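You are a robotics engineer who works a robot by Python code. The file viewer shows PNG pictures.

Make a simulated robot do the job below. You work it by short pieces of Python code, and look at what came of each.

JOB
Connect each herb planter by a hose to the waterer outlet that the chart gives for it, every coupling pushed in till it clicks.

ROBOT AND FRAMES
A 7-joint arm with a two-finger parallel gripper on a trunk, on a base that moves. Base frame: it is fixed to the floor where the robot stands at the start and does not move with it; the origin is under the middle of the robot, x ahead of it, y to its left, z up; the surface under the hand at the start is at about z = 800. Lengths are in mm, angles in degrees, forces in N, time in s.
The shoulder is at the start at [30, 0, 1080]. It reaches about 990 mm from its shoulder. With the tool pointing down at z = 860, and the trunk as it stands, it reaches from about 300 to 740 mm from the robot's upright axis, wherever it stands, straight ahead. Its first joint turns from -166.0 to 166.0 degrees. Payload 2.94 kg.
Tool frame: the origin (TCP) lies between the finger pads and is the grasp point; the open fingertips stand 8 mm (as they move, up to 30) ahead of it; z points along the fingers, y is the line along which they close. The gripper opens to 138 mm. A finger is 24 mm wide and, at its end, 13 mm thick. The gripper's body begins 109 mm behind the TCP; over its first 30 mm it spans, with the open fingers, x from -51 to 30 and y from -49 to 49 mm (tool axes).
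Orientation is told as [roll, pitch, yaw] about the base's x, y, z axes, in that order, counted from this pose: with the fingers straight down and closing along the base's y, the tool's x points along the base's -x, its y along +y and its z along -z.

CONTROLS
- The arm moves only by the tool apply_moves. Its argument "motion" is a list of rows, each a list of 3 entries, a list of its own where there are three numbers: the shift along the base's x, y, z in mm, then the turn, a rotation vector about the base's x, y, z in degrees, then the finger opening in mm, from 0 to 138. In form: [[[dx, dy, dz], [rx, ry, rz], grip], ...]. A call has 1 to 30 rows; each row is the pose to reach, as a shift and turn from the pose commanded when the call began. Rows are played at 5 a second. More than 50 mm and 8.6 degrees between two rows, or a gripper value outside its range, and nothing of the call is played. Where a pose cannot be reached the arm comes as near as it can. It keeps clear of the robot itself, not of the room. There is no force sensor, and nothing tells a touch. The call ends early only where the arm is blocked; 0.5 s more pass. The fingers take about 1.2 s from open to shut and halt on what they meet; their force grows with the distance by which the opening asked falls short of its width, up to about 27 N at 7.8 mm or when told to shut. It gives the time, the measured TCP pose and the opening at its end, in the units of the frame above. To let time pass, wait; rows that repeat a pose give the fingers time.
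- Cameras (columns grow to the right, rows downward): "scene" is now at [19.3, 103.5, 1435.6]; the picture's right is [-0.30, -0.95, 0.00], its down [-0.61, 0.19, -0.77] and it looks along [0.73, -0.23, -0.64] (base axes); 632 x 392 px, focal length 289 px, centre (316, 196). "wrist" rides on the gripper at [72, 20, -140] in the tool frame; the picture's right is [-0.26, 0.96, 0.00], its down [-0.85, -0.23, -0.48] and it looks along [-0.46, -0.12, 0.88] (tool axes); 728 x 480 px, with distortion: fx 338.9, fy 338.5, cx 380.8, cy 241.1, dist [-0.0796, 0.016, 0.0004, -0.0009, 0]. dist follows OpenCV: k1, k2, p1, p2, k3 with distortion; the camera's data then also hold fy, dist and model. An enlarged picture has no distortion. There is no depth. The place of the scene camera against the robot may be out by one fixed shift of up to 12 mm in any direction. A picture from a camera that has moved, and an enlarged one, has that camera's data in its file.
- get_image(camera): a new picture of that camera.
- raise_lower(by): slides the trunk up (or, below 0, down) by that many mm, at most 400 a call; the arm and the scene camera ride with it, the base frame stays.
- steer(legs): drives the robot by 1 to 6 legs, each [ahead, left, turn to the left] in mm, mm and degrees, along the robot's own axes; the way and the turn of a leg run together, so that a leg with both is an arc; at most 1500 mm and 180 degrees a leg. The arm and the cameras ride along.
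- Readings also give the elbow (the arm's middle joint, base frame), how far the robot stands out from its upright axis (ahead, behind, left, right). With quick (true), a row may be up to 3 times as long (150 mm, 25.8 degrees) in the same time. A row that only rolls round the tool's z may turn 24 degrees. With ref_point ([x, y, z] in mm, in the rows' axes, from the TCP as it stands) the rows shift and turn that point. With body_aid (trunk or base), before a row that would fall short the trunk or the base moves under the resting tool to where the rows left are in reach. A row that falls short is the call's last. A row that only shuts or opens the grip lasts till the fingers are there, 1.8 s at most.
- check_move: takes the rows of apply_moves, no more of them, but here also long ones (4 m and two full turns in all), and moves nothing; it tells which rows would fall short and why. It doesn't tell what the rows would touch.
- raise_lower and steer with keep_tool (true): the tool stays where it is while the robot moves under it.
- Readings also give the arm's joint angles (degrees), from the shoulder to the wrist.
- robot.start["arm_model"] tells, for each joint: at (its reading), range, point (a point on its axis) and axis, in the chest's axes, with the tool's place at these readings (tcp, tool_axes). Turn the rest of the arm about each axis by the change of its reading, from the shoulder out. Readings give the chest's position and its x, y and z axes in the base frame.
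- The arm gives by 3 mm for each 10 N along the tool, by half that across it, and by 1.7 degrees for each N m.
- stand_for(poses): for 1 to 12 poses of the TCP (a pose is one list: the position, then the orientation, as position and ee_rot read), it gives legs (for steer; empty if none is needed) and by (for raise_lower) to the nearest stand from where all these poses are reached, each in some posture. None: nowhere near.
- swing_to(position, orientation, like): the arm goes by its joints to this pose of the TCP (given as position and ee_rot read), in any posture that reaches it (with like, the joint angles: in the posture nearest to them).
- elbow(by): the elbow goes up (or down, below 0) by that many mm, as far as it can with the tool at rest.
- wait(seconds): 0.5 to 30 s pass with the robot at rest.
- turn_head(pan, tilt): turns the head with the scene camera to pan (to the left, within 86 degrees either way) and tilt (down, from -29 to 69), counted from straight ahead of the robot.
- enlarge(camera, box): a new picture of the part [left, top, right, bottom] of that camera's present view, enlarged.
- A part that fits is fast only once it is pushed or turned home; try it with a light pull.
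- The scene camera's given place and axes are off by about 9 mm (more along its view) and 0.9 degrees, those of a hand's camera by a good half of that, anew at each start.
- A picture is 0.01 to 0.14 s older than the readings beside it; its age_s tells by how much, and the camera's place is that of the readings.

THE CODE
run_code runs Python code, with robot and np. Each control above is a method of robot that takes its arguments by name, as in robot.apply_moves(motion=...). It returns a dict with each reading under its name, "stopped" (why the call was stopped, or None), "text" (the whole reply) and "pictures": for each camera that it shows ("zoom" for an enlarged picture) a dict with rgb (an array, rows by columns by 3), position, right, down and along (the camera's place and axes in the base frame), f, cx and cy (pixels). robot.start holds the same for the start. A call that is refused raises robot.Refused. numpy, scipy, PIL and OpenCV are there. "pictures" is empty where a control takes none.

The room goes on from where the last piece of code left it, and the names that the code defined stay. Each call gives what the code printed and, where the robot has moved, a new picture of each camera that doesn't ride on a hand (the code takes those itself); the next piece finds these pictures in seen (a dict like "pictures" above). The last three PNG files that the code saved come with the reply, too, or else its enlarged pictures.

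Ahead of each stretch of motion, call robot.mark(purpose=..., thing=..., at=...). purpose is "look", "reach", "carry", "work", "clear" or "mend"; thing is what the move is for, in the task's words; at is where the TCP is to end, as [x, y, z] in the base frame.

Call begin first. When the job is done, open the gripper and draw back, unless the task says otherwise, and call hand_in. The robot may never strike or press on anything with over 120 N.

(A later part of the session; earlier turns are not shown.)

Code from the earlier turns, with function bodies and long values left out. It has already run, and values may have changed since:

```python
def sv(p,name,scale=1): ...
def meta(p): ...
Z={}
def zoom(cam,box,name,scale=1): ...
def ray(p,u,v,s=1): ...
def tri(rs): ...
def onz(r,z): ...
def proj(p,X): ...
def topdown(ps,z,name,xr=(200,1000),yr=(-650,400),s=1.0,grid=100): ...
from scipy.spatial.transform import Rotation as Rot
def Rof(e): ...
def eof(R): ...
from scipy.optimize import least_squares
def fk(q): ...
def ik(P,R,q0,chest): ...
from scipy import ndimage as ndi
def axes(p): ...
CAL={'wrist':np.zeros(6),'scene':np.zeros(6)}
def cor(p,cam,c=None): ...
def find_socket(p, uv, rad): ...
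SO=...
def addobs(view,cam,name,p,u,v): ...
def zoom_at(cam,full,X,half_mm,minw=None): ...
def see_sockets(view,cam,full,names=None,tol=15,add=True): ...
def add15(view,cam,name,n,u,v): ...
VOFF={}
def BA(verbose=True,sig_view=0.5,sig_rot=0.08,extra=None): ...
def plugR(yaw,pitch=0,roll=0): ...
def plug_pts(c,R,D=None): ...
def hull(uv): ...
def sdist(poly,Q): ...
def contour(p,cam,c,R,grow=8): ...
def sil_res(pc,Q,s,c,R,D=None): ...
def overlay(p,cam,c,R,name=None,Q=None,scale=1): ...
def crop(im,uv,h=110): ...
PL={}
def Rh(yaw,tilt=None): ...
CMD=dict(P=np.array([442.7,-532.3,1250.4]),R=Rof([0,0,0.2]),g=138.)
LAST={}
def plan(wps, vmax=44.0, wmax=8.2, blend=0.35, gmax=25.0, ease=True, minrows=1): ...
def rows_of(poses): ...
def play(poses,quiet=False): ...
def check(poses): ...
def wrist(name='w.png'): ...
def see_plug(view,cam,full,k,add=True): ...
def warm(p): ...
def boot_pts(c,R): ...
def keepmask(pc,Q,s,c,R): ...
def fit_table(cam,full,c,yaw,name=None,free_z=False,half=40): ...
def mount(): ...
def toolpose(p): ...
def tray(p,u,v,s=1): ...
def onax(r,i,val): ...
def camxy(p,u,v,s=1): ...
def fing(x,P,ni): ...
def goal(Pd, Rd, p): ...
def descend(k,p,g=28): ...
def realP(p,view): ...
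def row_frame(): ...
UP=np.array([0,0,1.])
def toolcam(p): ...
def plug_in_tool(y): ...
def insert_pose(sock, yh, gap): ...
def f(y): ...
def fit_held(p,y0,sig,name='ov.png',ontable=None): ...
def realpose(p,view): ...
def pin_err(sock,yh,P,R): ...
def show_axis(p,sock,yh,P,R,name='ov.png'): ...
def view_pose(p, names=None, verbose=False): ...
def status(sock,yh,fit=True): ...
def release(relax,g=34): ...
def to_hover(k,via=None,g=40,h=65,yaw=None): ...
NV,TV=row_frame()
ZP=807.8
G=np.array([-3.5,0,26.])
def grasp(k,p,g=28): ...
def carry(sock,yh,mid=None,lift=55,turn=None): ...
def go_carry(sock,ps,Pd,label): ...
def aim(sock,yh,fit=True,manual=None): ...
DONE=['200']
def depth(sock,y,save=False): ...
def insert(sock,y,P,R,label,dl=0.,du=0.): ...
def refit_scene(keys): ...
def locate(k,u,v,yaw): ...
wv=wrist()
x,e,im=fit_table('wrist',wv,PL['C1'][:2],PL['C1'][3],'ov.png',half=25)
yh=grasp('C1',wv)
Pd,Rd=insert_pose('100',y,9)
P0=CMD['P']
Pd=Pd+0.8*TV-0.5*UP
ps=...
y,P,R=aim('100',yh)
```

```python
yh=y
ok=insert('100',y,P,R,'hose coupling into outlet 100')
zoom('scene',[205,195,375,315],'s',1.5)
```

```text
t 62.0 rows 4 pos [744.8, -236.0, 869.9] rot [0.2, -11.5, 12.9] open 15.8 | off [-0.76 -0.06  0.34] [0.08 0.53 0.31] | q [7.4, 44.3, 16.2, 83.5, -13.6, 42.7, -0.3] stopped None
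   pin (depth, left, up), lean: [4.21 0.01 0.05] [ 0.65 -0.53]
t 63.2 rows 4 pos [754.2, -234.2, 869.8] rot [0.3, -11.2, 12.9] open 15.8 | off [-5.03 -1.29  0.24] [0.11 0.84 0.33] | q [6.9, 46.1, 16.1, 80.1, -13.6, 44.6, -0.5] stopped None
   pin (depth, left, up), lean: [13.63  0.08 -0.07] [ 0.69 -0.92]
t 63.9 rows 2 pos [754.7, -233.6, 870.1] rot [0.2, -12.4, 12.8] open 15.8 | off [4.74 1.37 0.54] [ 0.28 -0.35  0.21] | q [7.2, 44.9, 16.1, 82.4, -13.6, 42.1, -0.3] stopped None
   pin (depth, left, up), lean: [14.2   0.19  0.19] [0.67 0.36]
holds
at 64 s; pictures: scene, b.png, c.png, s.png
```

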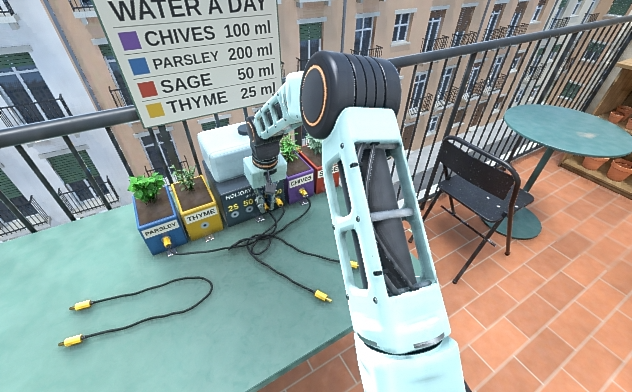

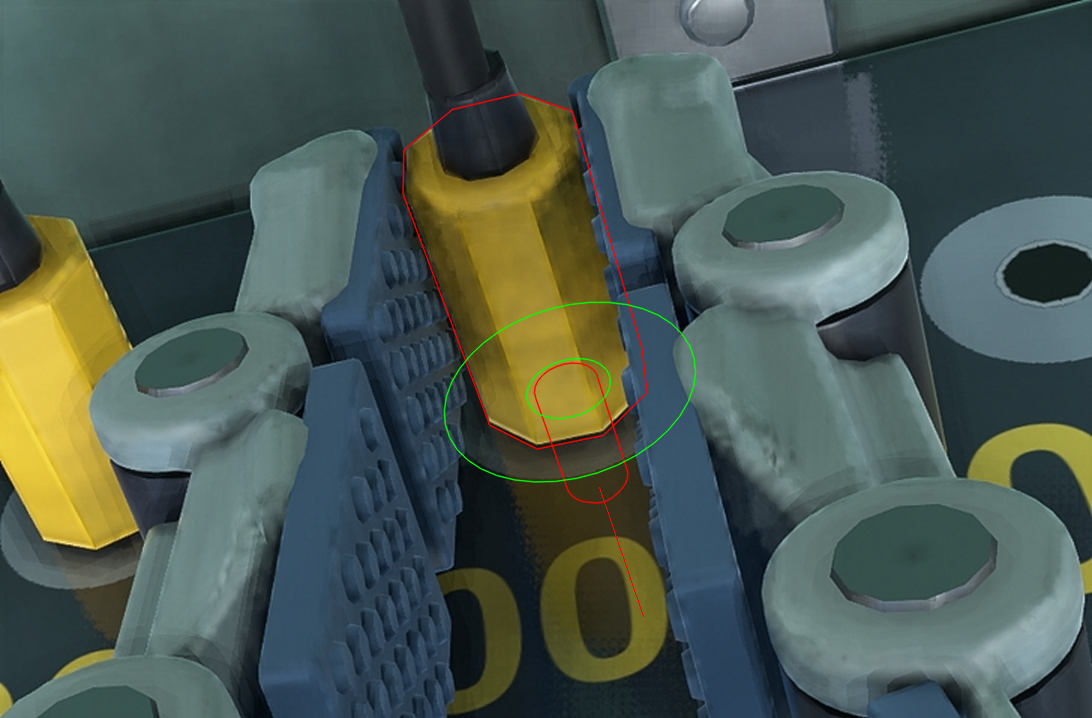

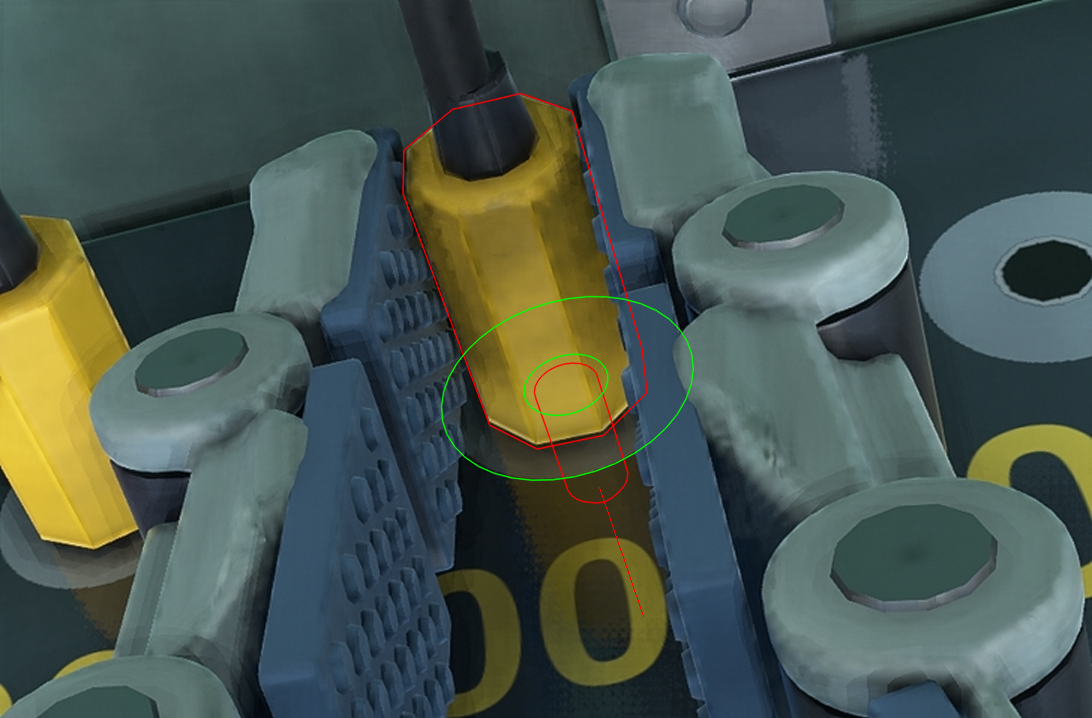

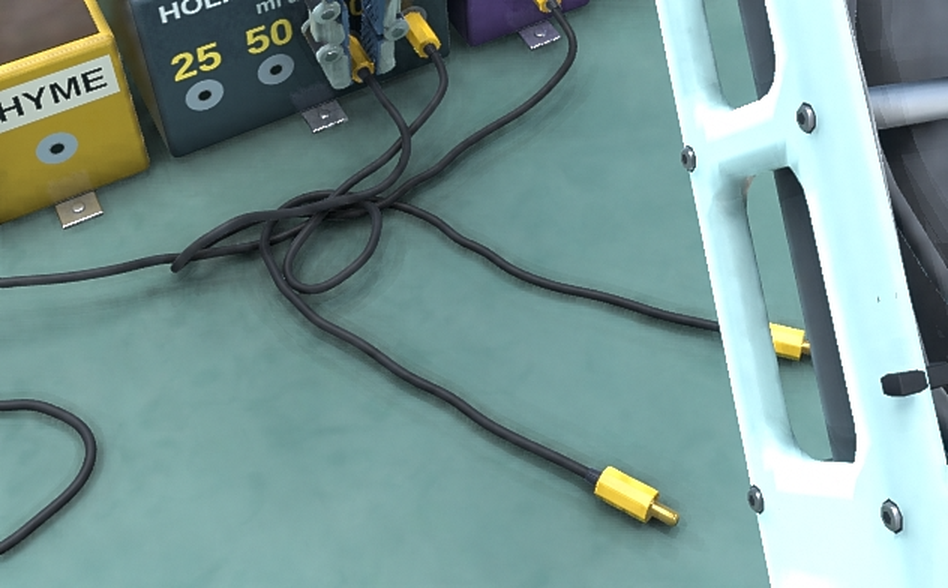

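```python
DONE.append('100')
def to_hover(k,g=40,h=65):
    x=PL[k]; R=Rh(x[3]); Pg=x[:3]-R@G; hv=Pg-R[:,2]*h
    wps=[(CMD['P']-CMD['R'][:,2]*70-8*NV,CMD['R'],CMD['g']),(hv+25*UP,R,g),(hv,R,g)]
    ps=plan(wps,blend=0.45); check(ps)
    robot.mark(purpose='reach',thing='hose coupling',at=Pg.tolist())
    return ps
release(4.2,g=29)
ps=to_hover('D2'); print(len(ps)); play(ps); wv=wrist()
x,e,im=fit_table('wrist',wv,PL['D2'][:2],PL['D2'][3],'ov.png',half=25); print(x,e); PL['D2']=x
```

```text
t 64.7 rows 2 pos [753.8, -236.0, 869.3] rot [-0.2, -12.1, 12.9] open 28.7 | off [-0.26 -1.94 -0.26] [-0.17 -0.14  0.23] | q [6.8, 45.0, 15.8, 82.1, -13.9, 42.7, -0.1] stopped None
every row is in reach
21
t 69.4 rows 21 pos [528.1, -392.8, 898.1] rot [-0.1, -11.9, -127.5] open 39.1 | off [0.86 0.15 2.02] [0.14 0.02 0.03] | q [-9.4, 25.9, -21.7, 112.1, -1.7, 49.2, 118.0] stopped None
[ 514.38 -410.14  807.8  -124.01    0.18   17.84] 0.0715001245559379
at 69 s; pictures: scene, w.png, ov.png
```

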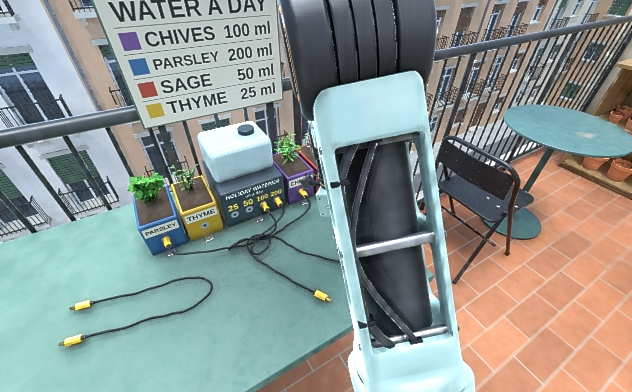

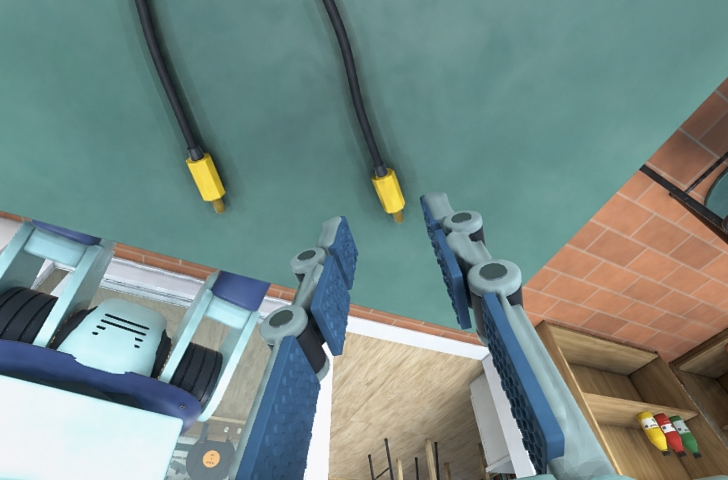

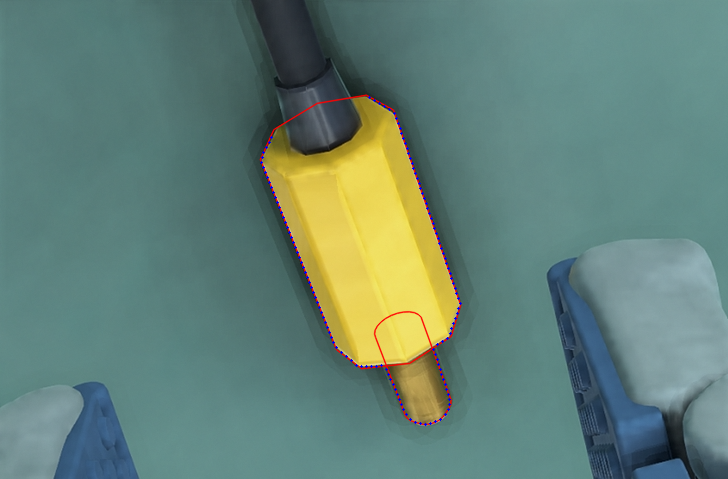

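```python
yh=grasp('D2',wv)
def good(y): return abs(LAST['r']['opening']-16)<1.5 and abs(y[0]+3.5)<2 and 23.5<y[2]<28 and abs(y[3])<3
assert good(yh)
y=yh.copy(); y[3:5]*=0.5
Pd,Rd=insert_pose('sage',y,9); P0=CMD['P']; Pd=Pd+0.5*TV-0.5*UP
ps=plan([(P0+[15,5,45],Rh(-118),0),(np.array([630,-425,900]),Rh(-55),0),(Pd-45*NV+22*UP+5*TV,Rh(6),0),(Pd-16*NV+UP,Rd,0),(Pd,Rd,0)],vmax=32,blend=0.45); print(len(ps)); check(ps)
go_carry('sage',ps,Pd,'hose coupling to sage planter')
y,P,R=aim('sage',yh)
```

```text
t 71.5 rows 6 pos [520.1, -405.4, 831.4] rot [0.2, -12.0, -124.3] open 16.0 | off [ 0.55 -1.86 -0.95] [-0.11 -0.16 -0.29] | q [-5.6, 32.4, -18.9, 115.4, -1.7, 38.3, 114.9] stopped None
want [ 519.31 -402.83  832.5 ] is [ 519.6  -404.03  831.39] in hand [-2.72  0.38 24.83 -0.31 -0.07 18.14] 0.10240730818670112
20
every row is in reach
t 76.0 rows 20 pos [783.4, -470.7, 866.9] rot [0.3, -12.3, 12.6] open 16.0 | off [-0.48 -2.48 -1.16] [ 0.34 -0.2   0.02] | q [30.2, 56.2, 22.8, 62.9, -15.4, 53.3, -22.9] stopped None
sockets seen [] view offset [0. 0. 0. 0. 0. 0.]
in hand [-2.72  0.38 24.83 -0.31 -0.07 18.14] -> [-3.2   0.51 24.66 -0.11  0.15 22.14] 9.72
pin (depth, left, up), lean: [-10.73  -2.18  -1.87] [0.05 0.45]
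at 76 s; pictures: scene, w.png, held.png, ov.png
```

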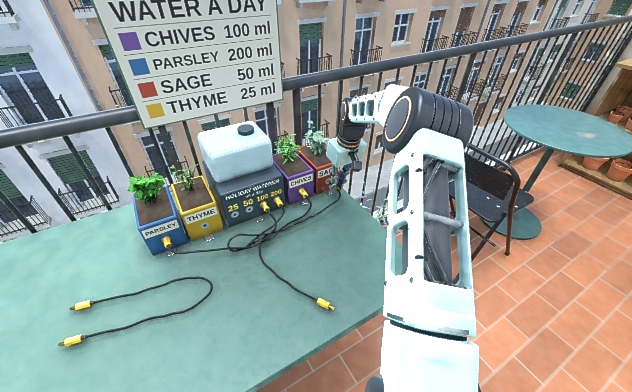

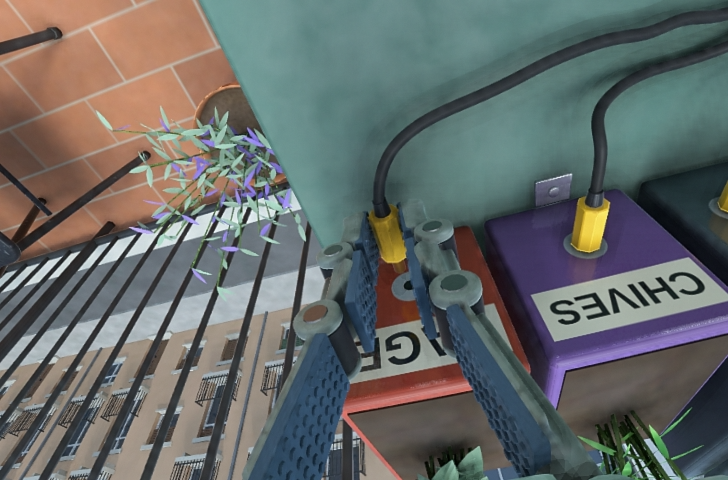

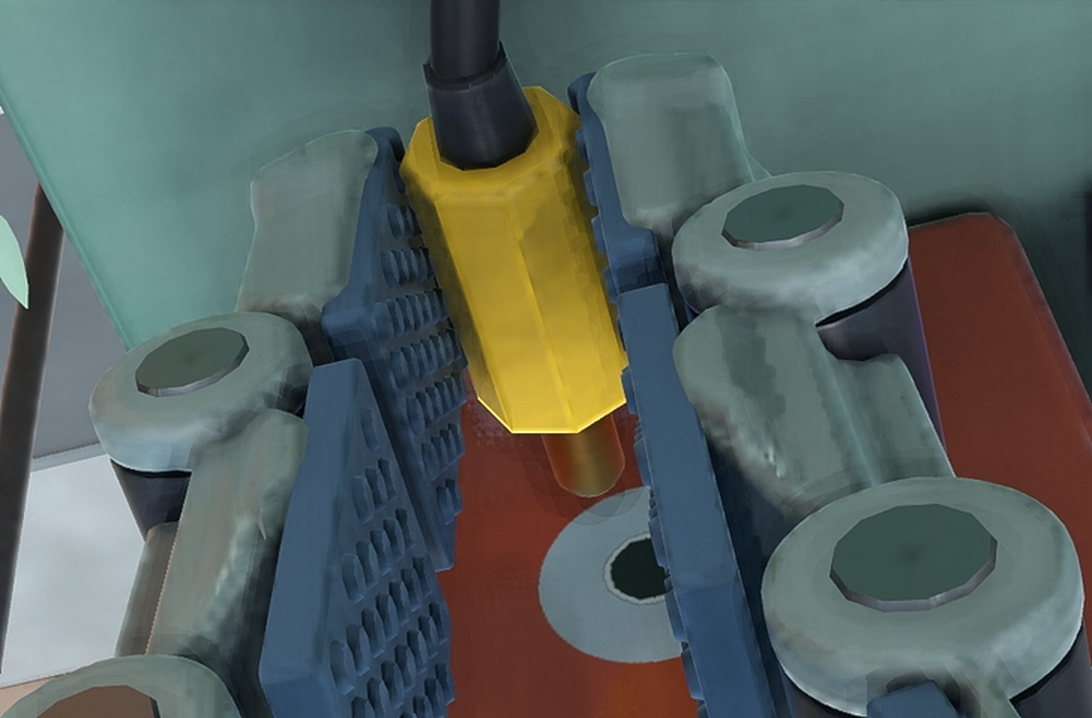

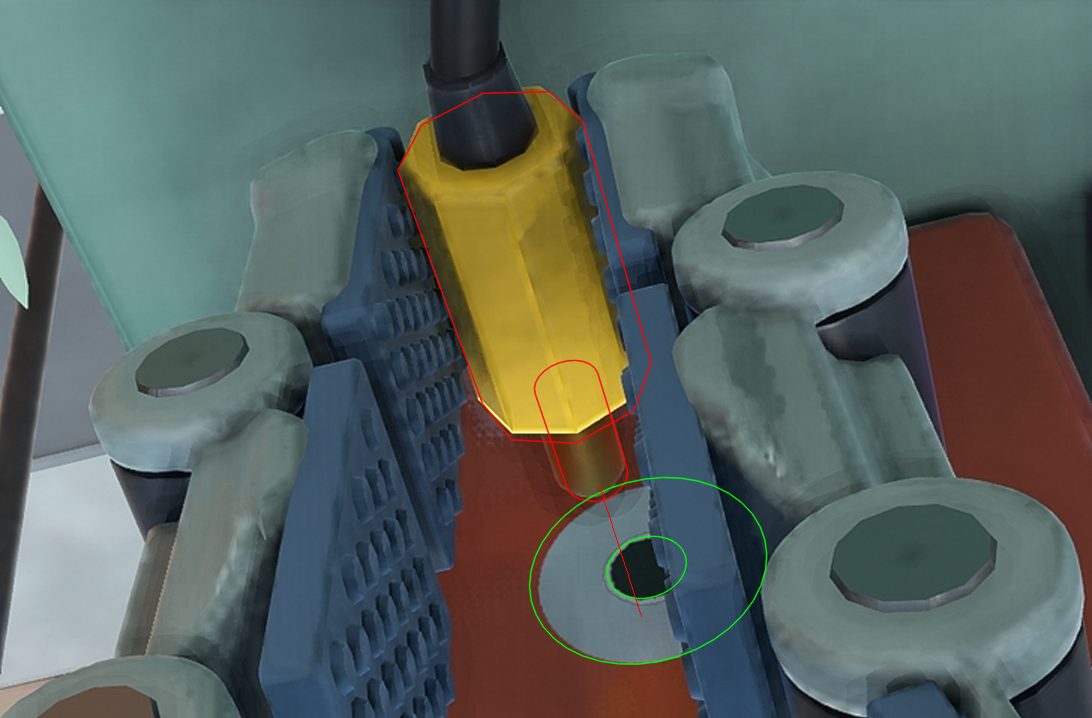

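```python
RR=[11.4]
def ring_edges(p,k,off):
    pc=cor(p,'wrist',CAL['wrist']+off); im=ndi.gaussian_filter(np.asarray(p['rgb']).astype(float),(1,1,0)); H,W=im.shape[:2]
    rs=np.arange(8.6,14.3,0.05); out=[]
    for a in np.linspace(0,2*np.pi,72,endpoint=False):
        uv=proj(pc,SO[k]+np.outer(rs,np.cos(a)*TV+np.sin(a)*UP))-0.5
        if uv.min()<1 or uv[:,0].max()>W-2 or uv[:,1].max()>H-2: continue
        col=np.stack([ndi.map_coordinates(im[...,c],[uv[:,1],uv[:,0]],order=1) for c in range(3)],1)
        g=np.linalg.norm(col[6:]-col[:-6],axis=1); i=g.argmax()+3
        if i<10 or i>len(rs)-11 or g.max()<14: continue
        ci=col[i-10]; co=col[i+10]
        if not(0.62<ci[0]/ci[1]<1.1 and 0.9<ci[2]/ci[1]<1.25 and ci[1]>35): continue
        face={'sage':co[0]>1.5*co[1],'chives':co[0]>1.1*co[1] and co[2]>1.3*co[1],'thyme':co[0]>2*co[2] and co[1]>1.6*co[2],'parsley':co[2]>1.25*co[1]}.get(k,co[1]<0.7*ci[1] and co[2]<1.35*co[1])
        if face: out.append(camxy(p,*(uv[i]+0.5)))
    return np.array(out)
def view_pose(p,names=None,verbose=False,freeR=False):
    o=np.zeros(6); zs={}
    for k in SO:
        z=zoom_at('wrist',p,SO[k],28)
        if z is not None and np.linalg.norm(SO[k]-p['position'])<330: zs[k]=z
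    A=axes(p); pos=np.array(p['position'])
    for it in range(2):
        E={k:ring_edges(z,k,o) for k,z in zs.items()}; E={k:e for k,e in E.items() if len(e)>=10}
        def f(x):
            c=CAL['wrist']+x[:6]; B=A@Rot.from_rotvec(np.radians(c[3:])).as_matrix(); oc=pos+A@c[:3]; r=[]
            for k,e in E.items():
                d=np.c_[e,np.ones(len(e))]@B.T; X=oc+d*(((SO[k]-oc)@NV)/(d@NV))[:,None]
                r.append((np.linalg.norm(X-SO[k],axis=1)-x[6])/0.4)
            return np.concatenate(r+[x[:6]/([0.7]*3+[0.07]*3),[(x[6]-RR[0])/(2 if freeR else 0.03)]])
        s=least_squares(f,np.r_[o,RR[0]],loss='soft_l1',f_scale=1.0); o=s.x[:6]
    VOFF[('tmp','wrist')]=o
    if verbose: print('rings',{k:len(e) for k,e in E.items()},'offset',o,'R',round(s.x[6],2),'res',round(float(np.median(np.abs(s.fun[:-7])))*0.4,2))
    LAST['RR']=s.x[6]
    return realpose(p,'tmp')
p=wrist(None); P,R=view_pose(p,verbose=True,freeR=True); RR[0]=LAST['RR']
y=yh.copy(); print(pin_err('sage',y,P,R)); show_axis(Z['held'],'sage',y,P,R)
```

```text
rings {'chives': 43, 'sage': 38} offset [-0.43 -0.32  0.26  0.01 -0.02 -0.02] R 11.5 res 0.01
(array([-11.37,  -2.84,  -2.7 ]), array([-0.14,  0.21]))
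at 76 s; pictures: ov.png
```

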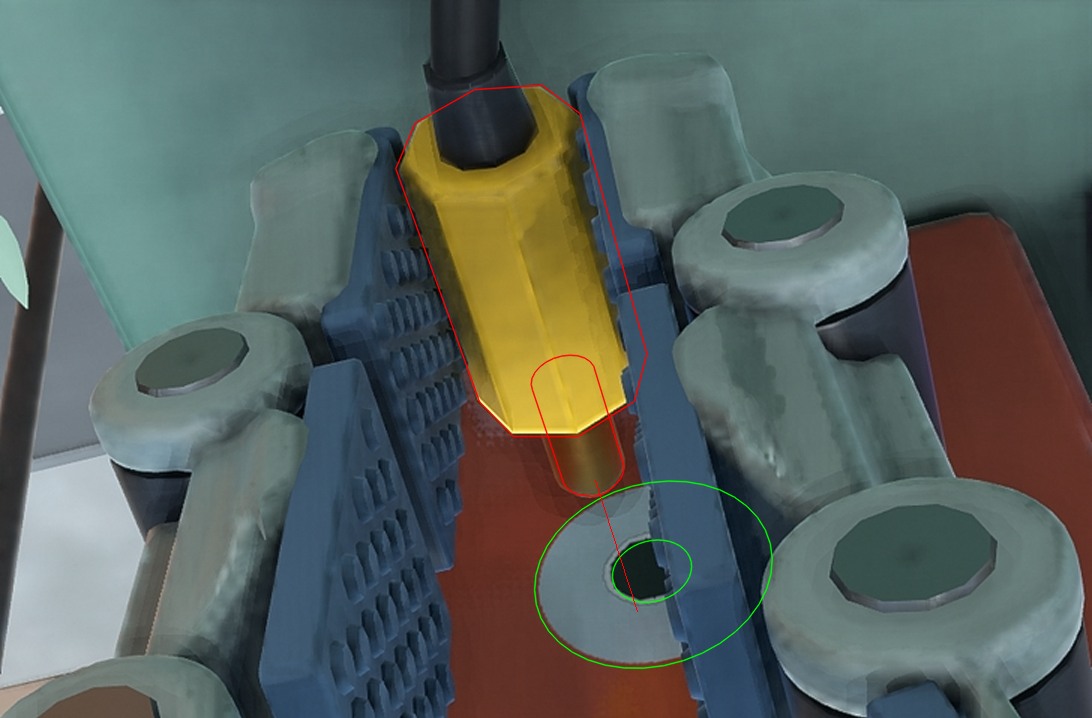

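```python
ok=insert('sage',y,P,R,'hose coupling into sage planter',du=-0.4)
```

```text
t 77.0 rows 4 pos [798.2, -465.1, 869.8] rot [0.1, -11.8, 12.4] open 16.0 | off [-1.05 -3.18 -0.86] [ 0.04  0.25 -0.22] | q [28.0, 58.2, 22.3, 58.0, -15.6, 56.1, -22.1] stopped None
   pin (depth, left, up), lean: [ 3.57  0.22 -0.07] [-0.3  -0.32]
t 78.1 rows 4 pos [809.0, -464.2, 869.5] rot [0.0, -11.2, 12.4] open 16.0 | off [-3.92 -5.31 -1.16] [-0.18  0.81 -0.24] | q [26.3, 60.9, 22.0, 52.4, -15.8, 59.4, -22.2] stopped None
   pin (depth, left, up), lean: [14.87  0.39 -0.62] [-0.34 -0.97]
t 78.8 rows 2 pos [808.5, -464.1, 869.0] rot [-0.1, -12.4, 12.3] open 16.0 | off [ 4.86 -3.16 -1.66] [-0.02 -0.38 -0.36] | q [27.2, 59.2, 22.1, 56.0, -15.6, 56.4, -21.9] stopped None
   pin (depth, left, up), lean: [14.52  0.19 -0.2 ] [-0.57  0.35]
holds
at 79 s; pictures: scene, a.png, b.png, c.png
```

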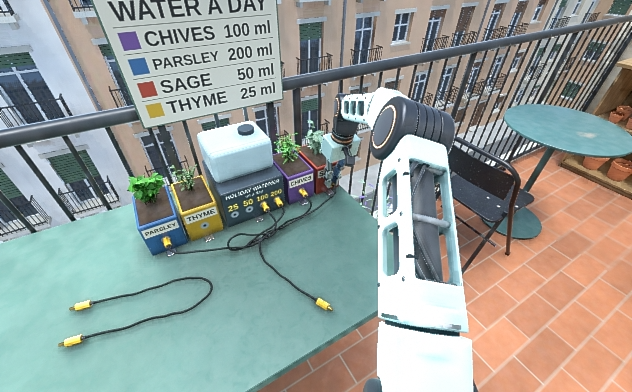

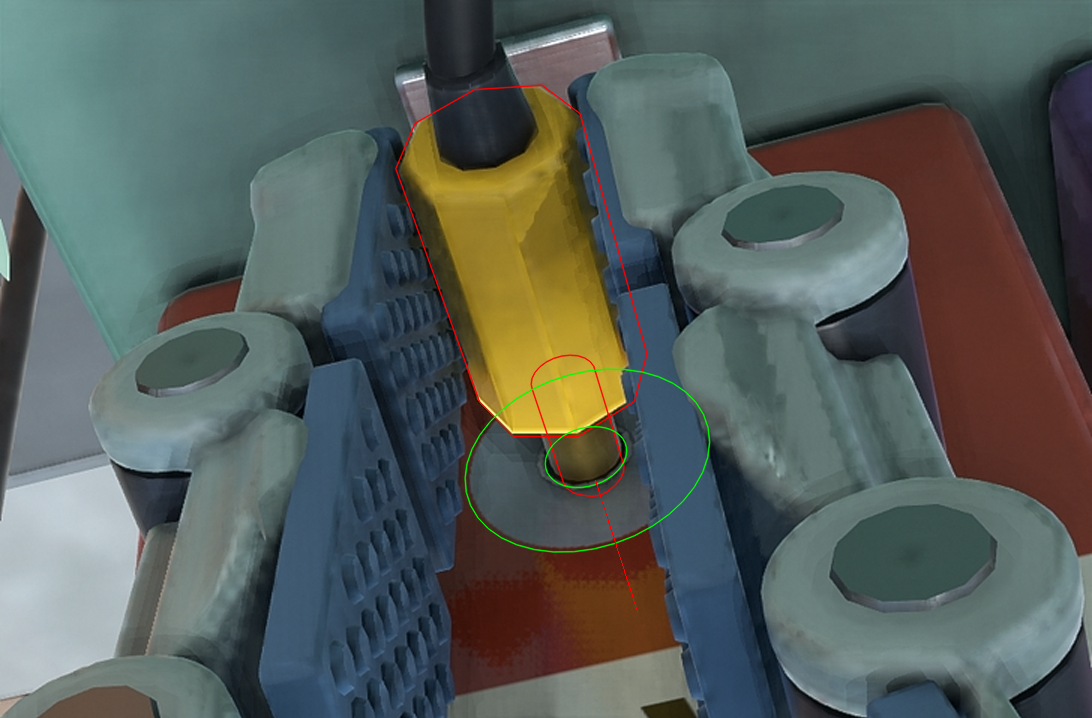

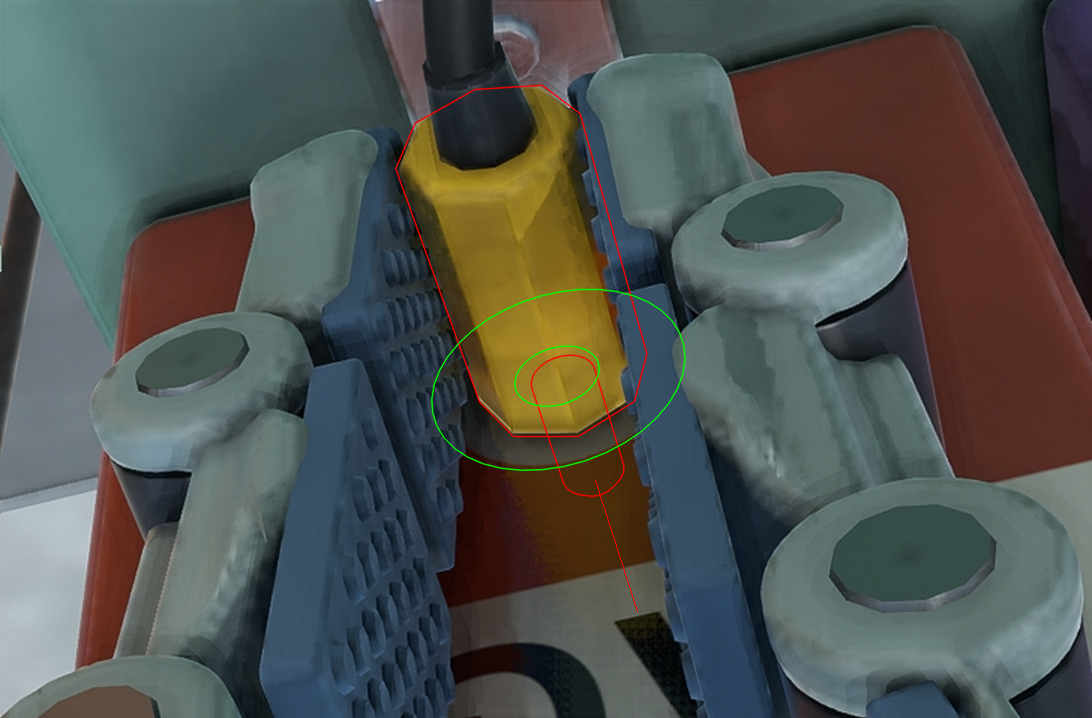

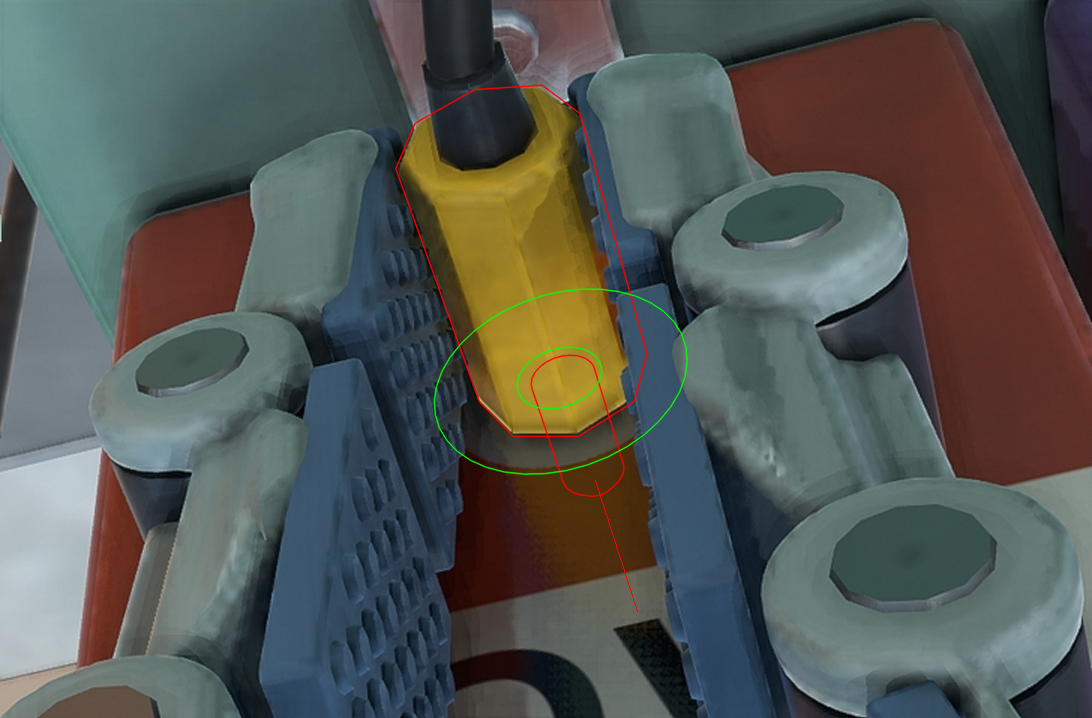

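```python
DONE.append('sage')
locate('D1',323,304,-143)
release(4.5,g=32)
ps=to_hover('D1'); print(len(ps)); play(ps); wv=wrist()
x,e,im=fit_table('wrist',wv,PL['D1'][:2],PL['D1'][3],'ov.png',half=25); print(x,e); PL['D1']=x
zoom('scene',[205,185,335,285],'s',1.5)
```

```text
D1 [ 431.39 -301.28  807.8  -143.12    2.51    9.33] 0.25
t 79.6 rows 2 pos [807.9, -461.1, 872.4] rot [0.0, -12.1, 12.7] open 32.0 | off [-0.14 -1.13  1.74] [ 0.01 -0.06  0.06] | q [26.9, 59.7, 22.2, 54.7, -15.5, 57.7, -22.2] stopped None
every row is in reach
23
t 84.7 rows 23 pos [449.0, -287.3, 898.8] rot [0.3, -12.0, -143.0] open 39.4 | off [-0.26  0.57  2.72] [-0.23 -0.18  0.18] | q [-16.8, 16.2, -13.7, 125.9, -4.1, 48.3, 149.4] stopped None
[ 433.12 -300.88  807.8  -141.81   -0.23  -18.78] 0.07464421900807212
at 85 s; pictures: scene, w.png, ov.png, s.png
```

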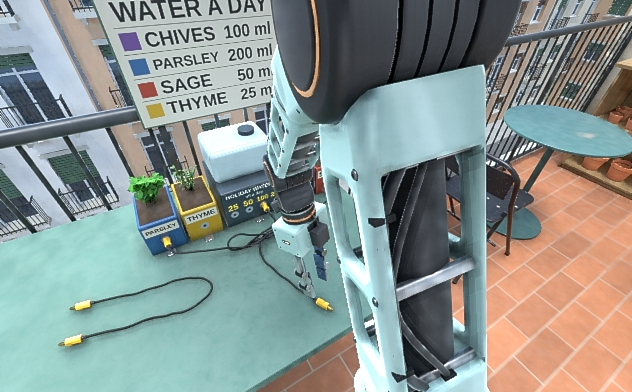

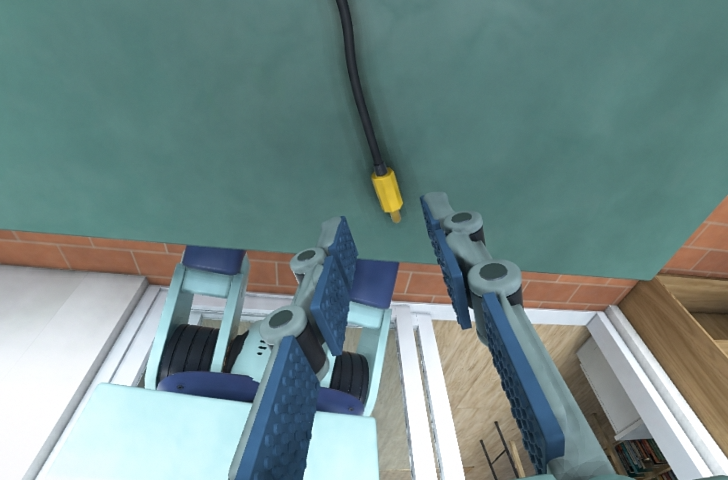

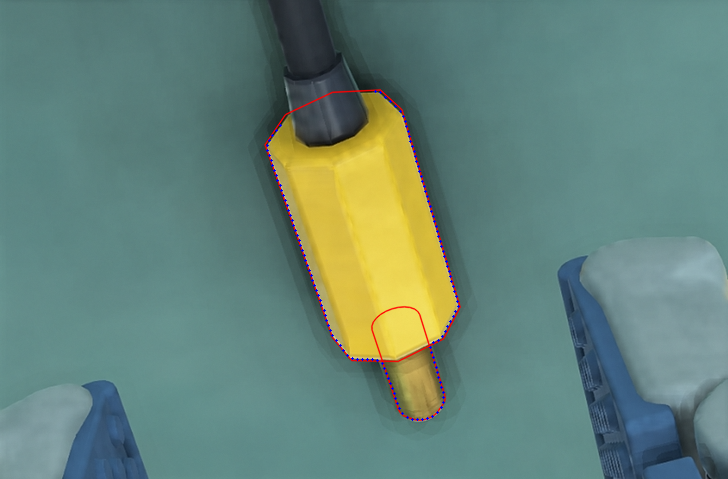

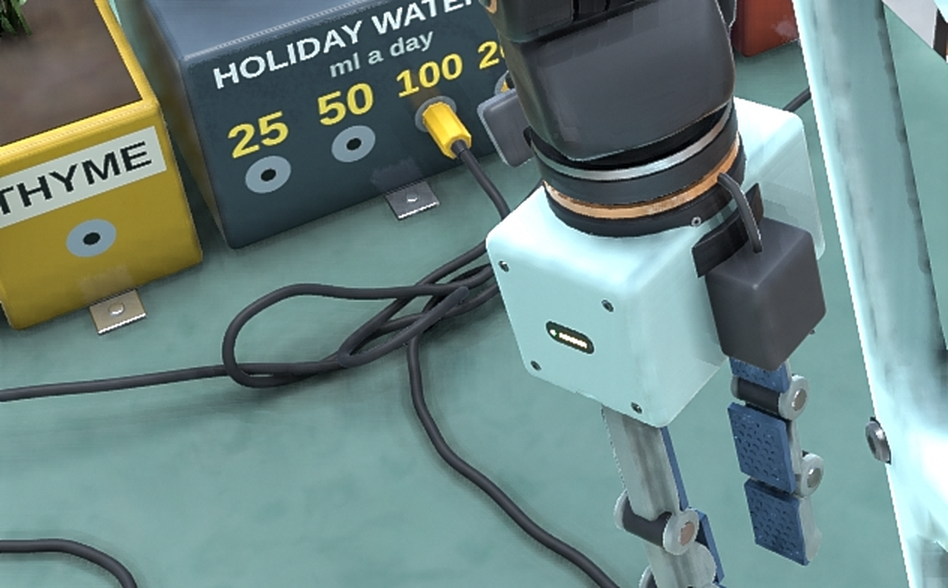

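```python
yh=grasp('D1',wv)
assert good(yh)
y=yh.copy(); y[3:5]*=0.5
Pd,Rd=insert_pose('50',y,9); P0=CMD['P']; Pd=Pd+0.8*TV
ps=plan([(P0+[15,8,50],Rh(-136),0),(np.array([570,-245,925]),Rh(-65),0),(Pd-45*NV+45*UP,Rh(6),0),(Pd-13*NV+2*UP,Rd,0),(Pd,Rd,0)],vmax=32,blend=0.45); print(len(ps)); check(ps)
go_carry('50',ps,Pd,'hose coupling to outlet 50')
y,P,R=aim('50',yh)
```

```text
t 86.6 rows 5 pos [440.9, -297.8, 834.9] rot [-0.1, -11.9, -142.0] open 15.9 | off [ 0.95 -1.84  2.52] [ 0.14 -0.02 -0.21] | q [-12.7, 23.8, -10.8, 129.4, -3.9, 37.0, 148.0] stopped None
want [ 440.05 -295.42  832.5 ] is [ 441.12 -295.14  833.86] in hand [ -3.88   0.41  27.15  -0.81   0.03 -16.64] 0.08039519209149704
23
every row is in reach
t 91.7 rows 23 pos [723.0, -194.9, 870.3] rot [0.3, -12.3, 13.0] open 15.9 | off [ 1.38 -0.35 -0.23] [ 0.36 -0.24  0.17] | q [8.2, 42.3, 22.8, 89.3, -21.6, 40.1, 10.0] stopped None
rings {'thyme': 72, '25': 54, '50': 35, '200': 44, 'chives': 30} offset [-0.49  0.6   0.13 -0.03 -0.1   0.01] R 11.5 res 0.03
in hand [ -3.88   0.41  27.15  -0.81   0.03 -16.64] -> [ -3.96   0.28  27.19  -1.    -0.05 -13.5 ] 0.09
pin (depth, left, up), lean: [-9.06 -0.98 -0.43] [-0.56  0.2 ]
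at 92 s; pictures: scene, w.png, held.png, ov.png
```

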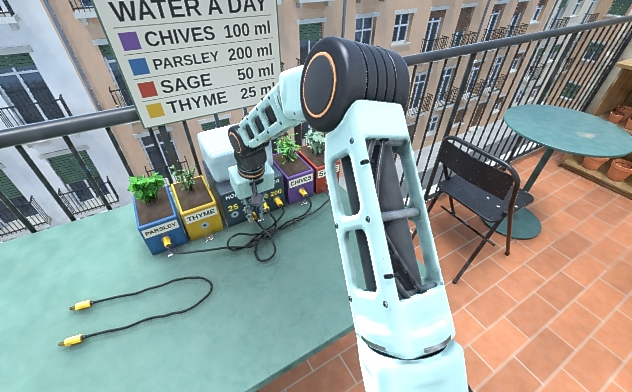

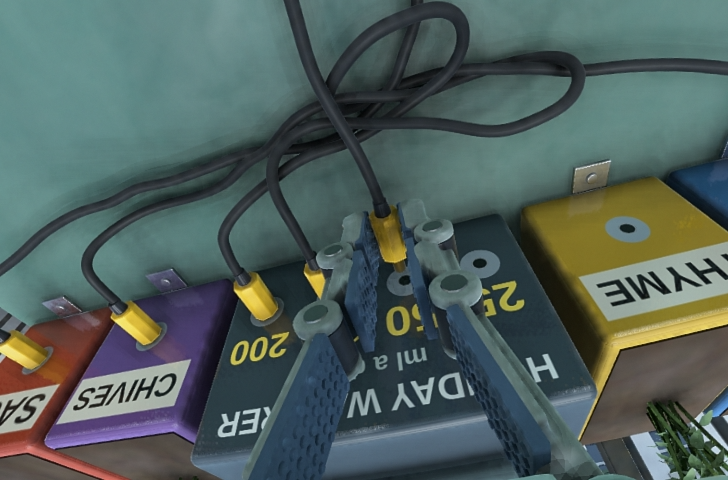

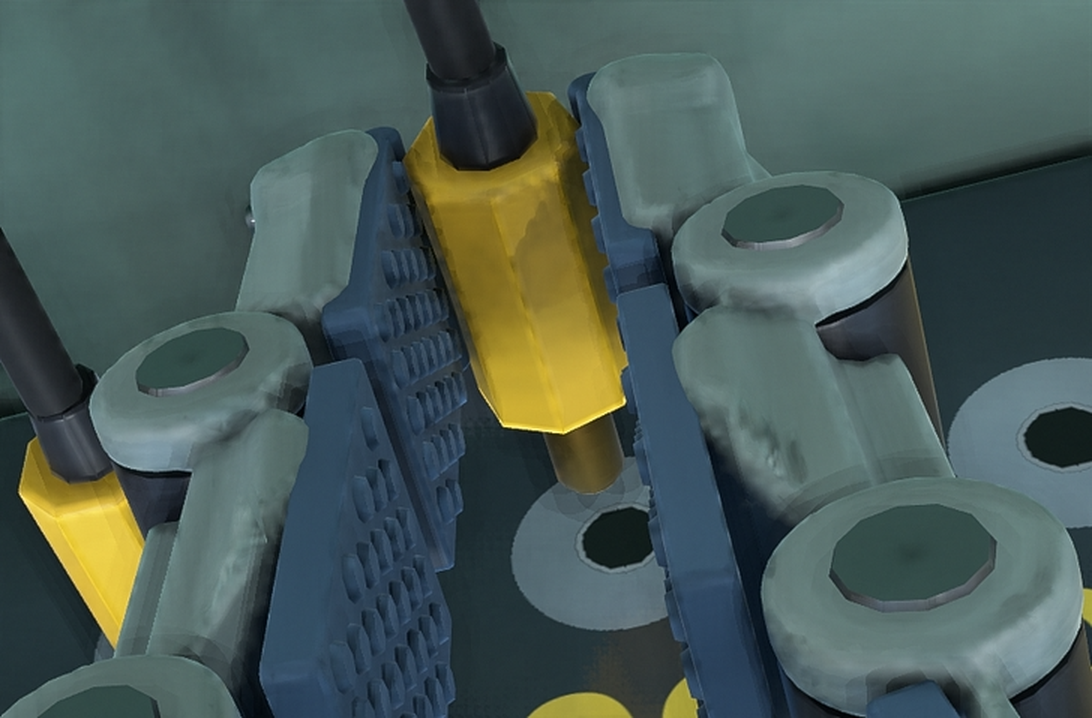

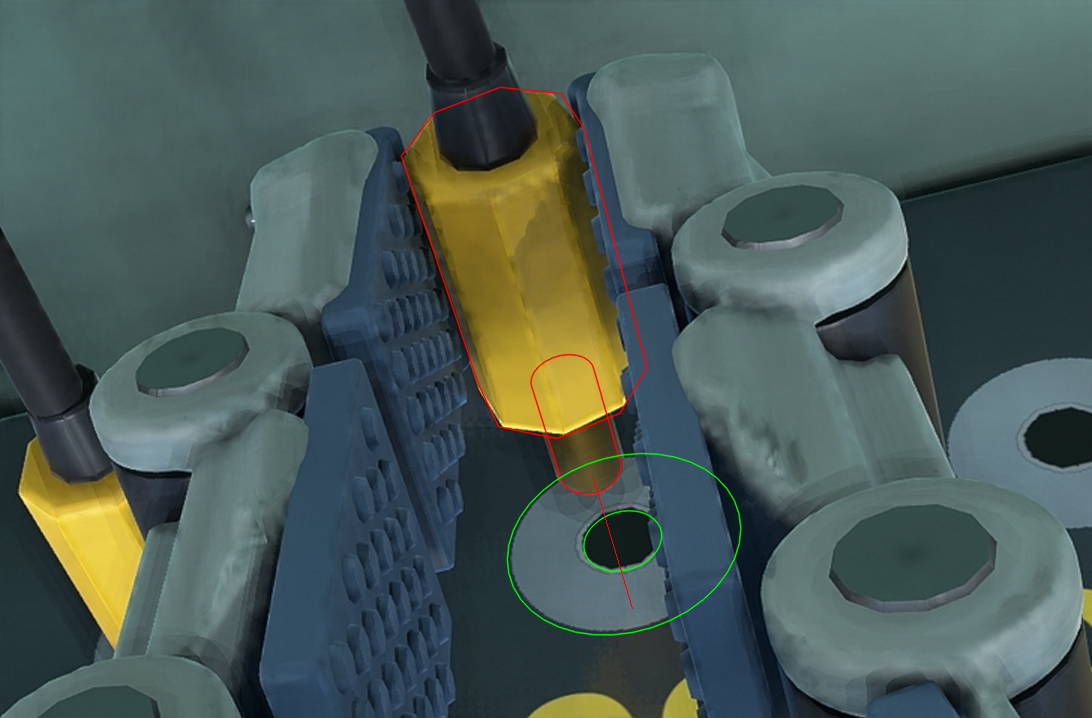

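```python
ok=insert('50',y,P,R,'hose coupling into outlet 50',du=-0.4)
```

```text
t 93.1 rows 4 pos [735.7, -192.4, 872.8] rot [-0.1, -11.8, 13.0] open 15.9 | off [ 0.57 -1.84  1.93] [-0.14  0.16  0.09] | q [7.1, 44.1, 22.5, 85.4, -21.7, 42.6, 9.7] stopped None
   pin (depth, left, up), lean: [ 3.78 -0.49 -0.18] [-0.44 -0.29]
t 94.4 rows 4 pos [744.1, -188.8, 871.1] rot [-0.3, -11.2, 12.9] open 15.9 | off [-4.7  -1.27  0.23] [-0.46  0.7  -0.05] | q [6.1, 45.9, 22.2, 81.9, -21.7, 44.9, 9.6] stopped None
   pin (depth, left, up), lean: [13.26 -0.46 -0.24] [-0.65 -0.79]
t 95.2 rows 2 pos [742.2, -190.1, 871.3] rot [-0.5, -12.7, 12.8] open 15.9 | off [ 2.67 -0.52  0.43] [-0.32 -0.8  -0.2 ] | q [6.3, 44.4, 21.9, 84.6, -22.0, 42.0, 10.4] stopped None
   pin (depth, left, up), lean: [13.1  -0.37  0.66] [-0.81  0.61]
holds
at 95 s; pictures: scene, a.png, b.png, c.png
```

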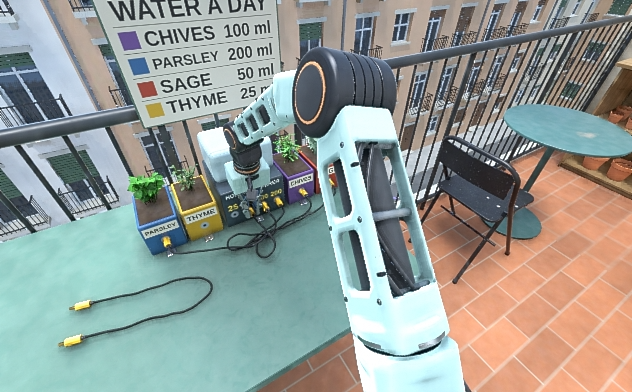

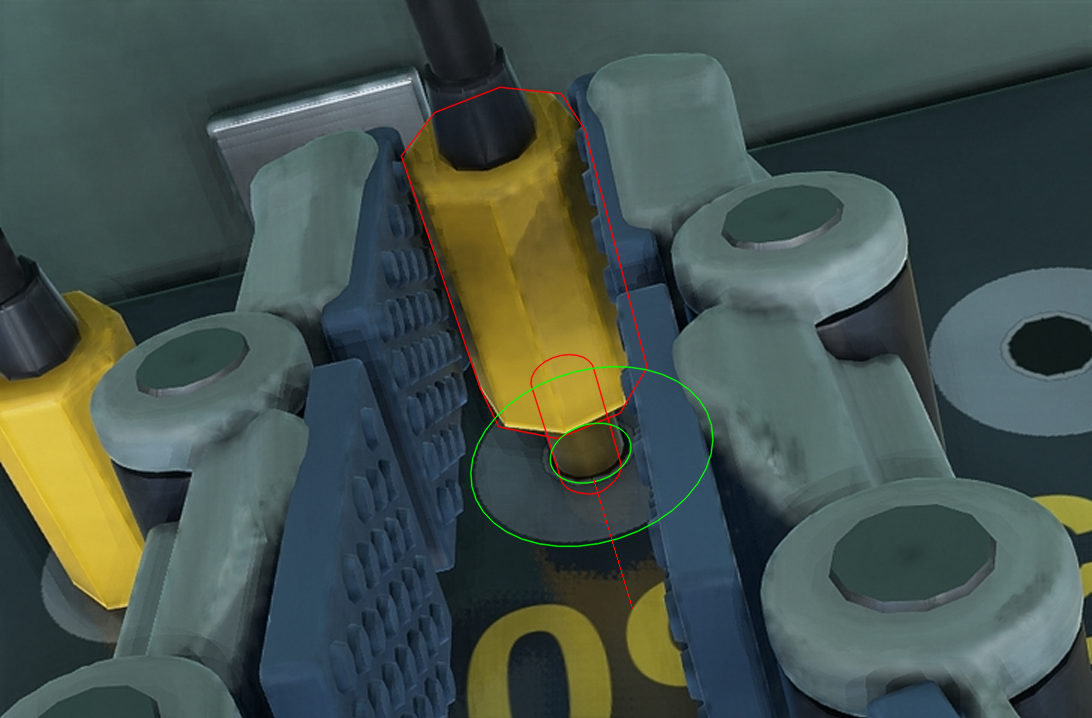

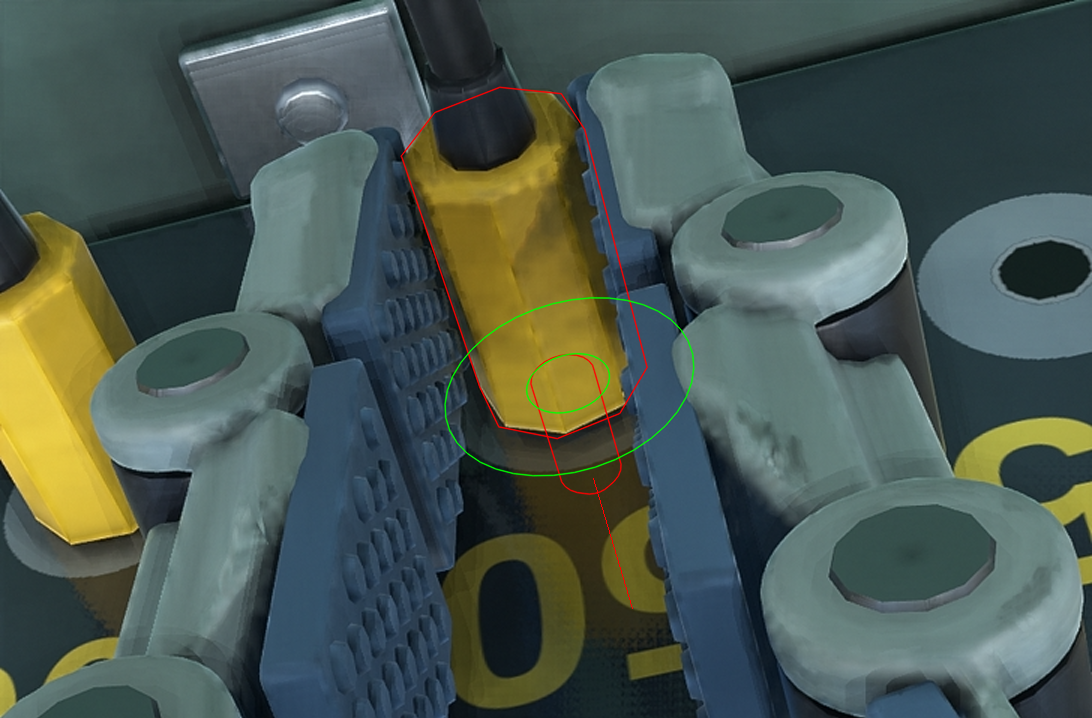

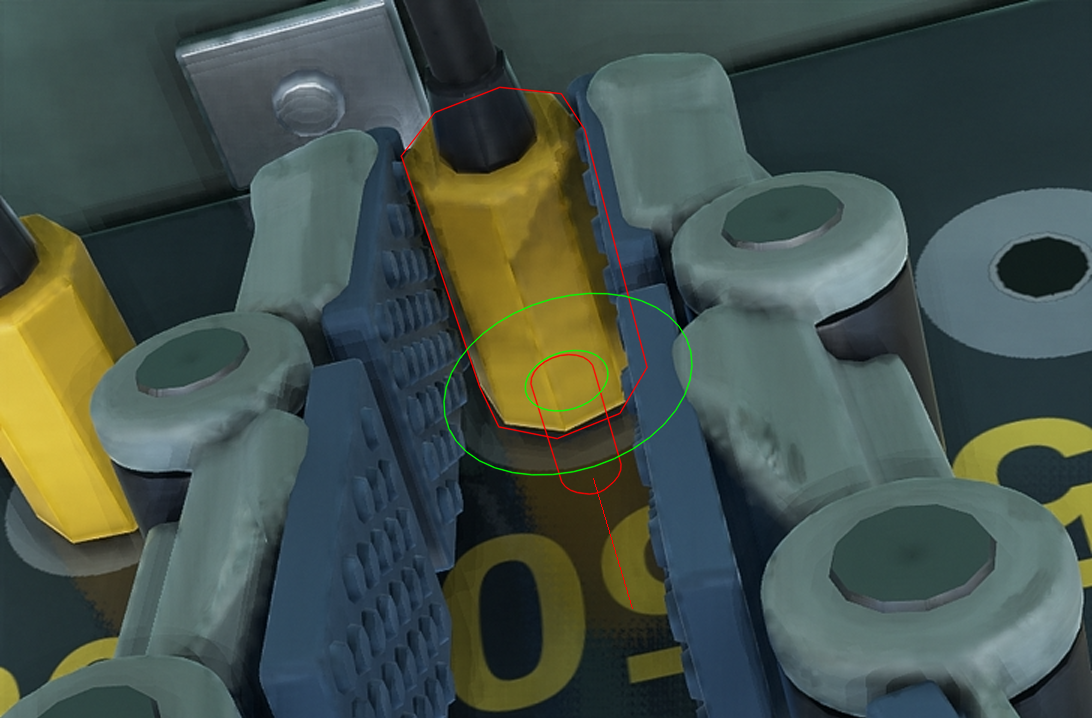

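```python
DONE.append('50')
refit_scene(['A1','A2'])
release(3.5,g=29)
ps=to_hover('A1'); print(len(ps)); play(ps); wv=wrist()
x,e,im=fit_table('wrist',wv,PL['A1'][:2],PL['A1'][3],'ov.png',half=25); print(x,e); PL['A1']=x
zoom('scene',[205,170,345,275],'s',1.5)
```

```text
A1 [597.9  226.12 807.8   90.7   -0.27 -17.39] 0.21
A2 [513.86 223.96 807.8   90.49  -0.59 -12.79] 0.2
t 96.0 rows 2 pos [743.3, -188.9, 872.8] rot [-0.1, -12.1, 12.8] open 28.7 | off [ 0.36 -0.07  1.93] [-0.07 -0.13 -0.11] | q [6.4, 44.9, 22.1, 83.8, -21.6, 43.0, 10.0] stopped None
every row is in reach
14
t 99.4 rows 14 pos [598.1, 204.4, 898.4] rot [0.2, -11.7, 90.9] open 39.5 | off [-0.08  0.62  2.32] [-0.3   0.19  0.24] | q [-21.9, 59.8, 43.5, 59.7, -31.6, 63.3, -33.0] stopped None
[597.53 226.77 807.8   91.46  -0.57 -21.2 ] 0.0847174295598717
at 99 s; pictures: scene, w.png, ov.png, s.png
```

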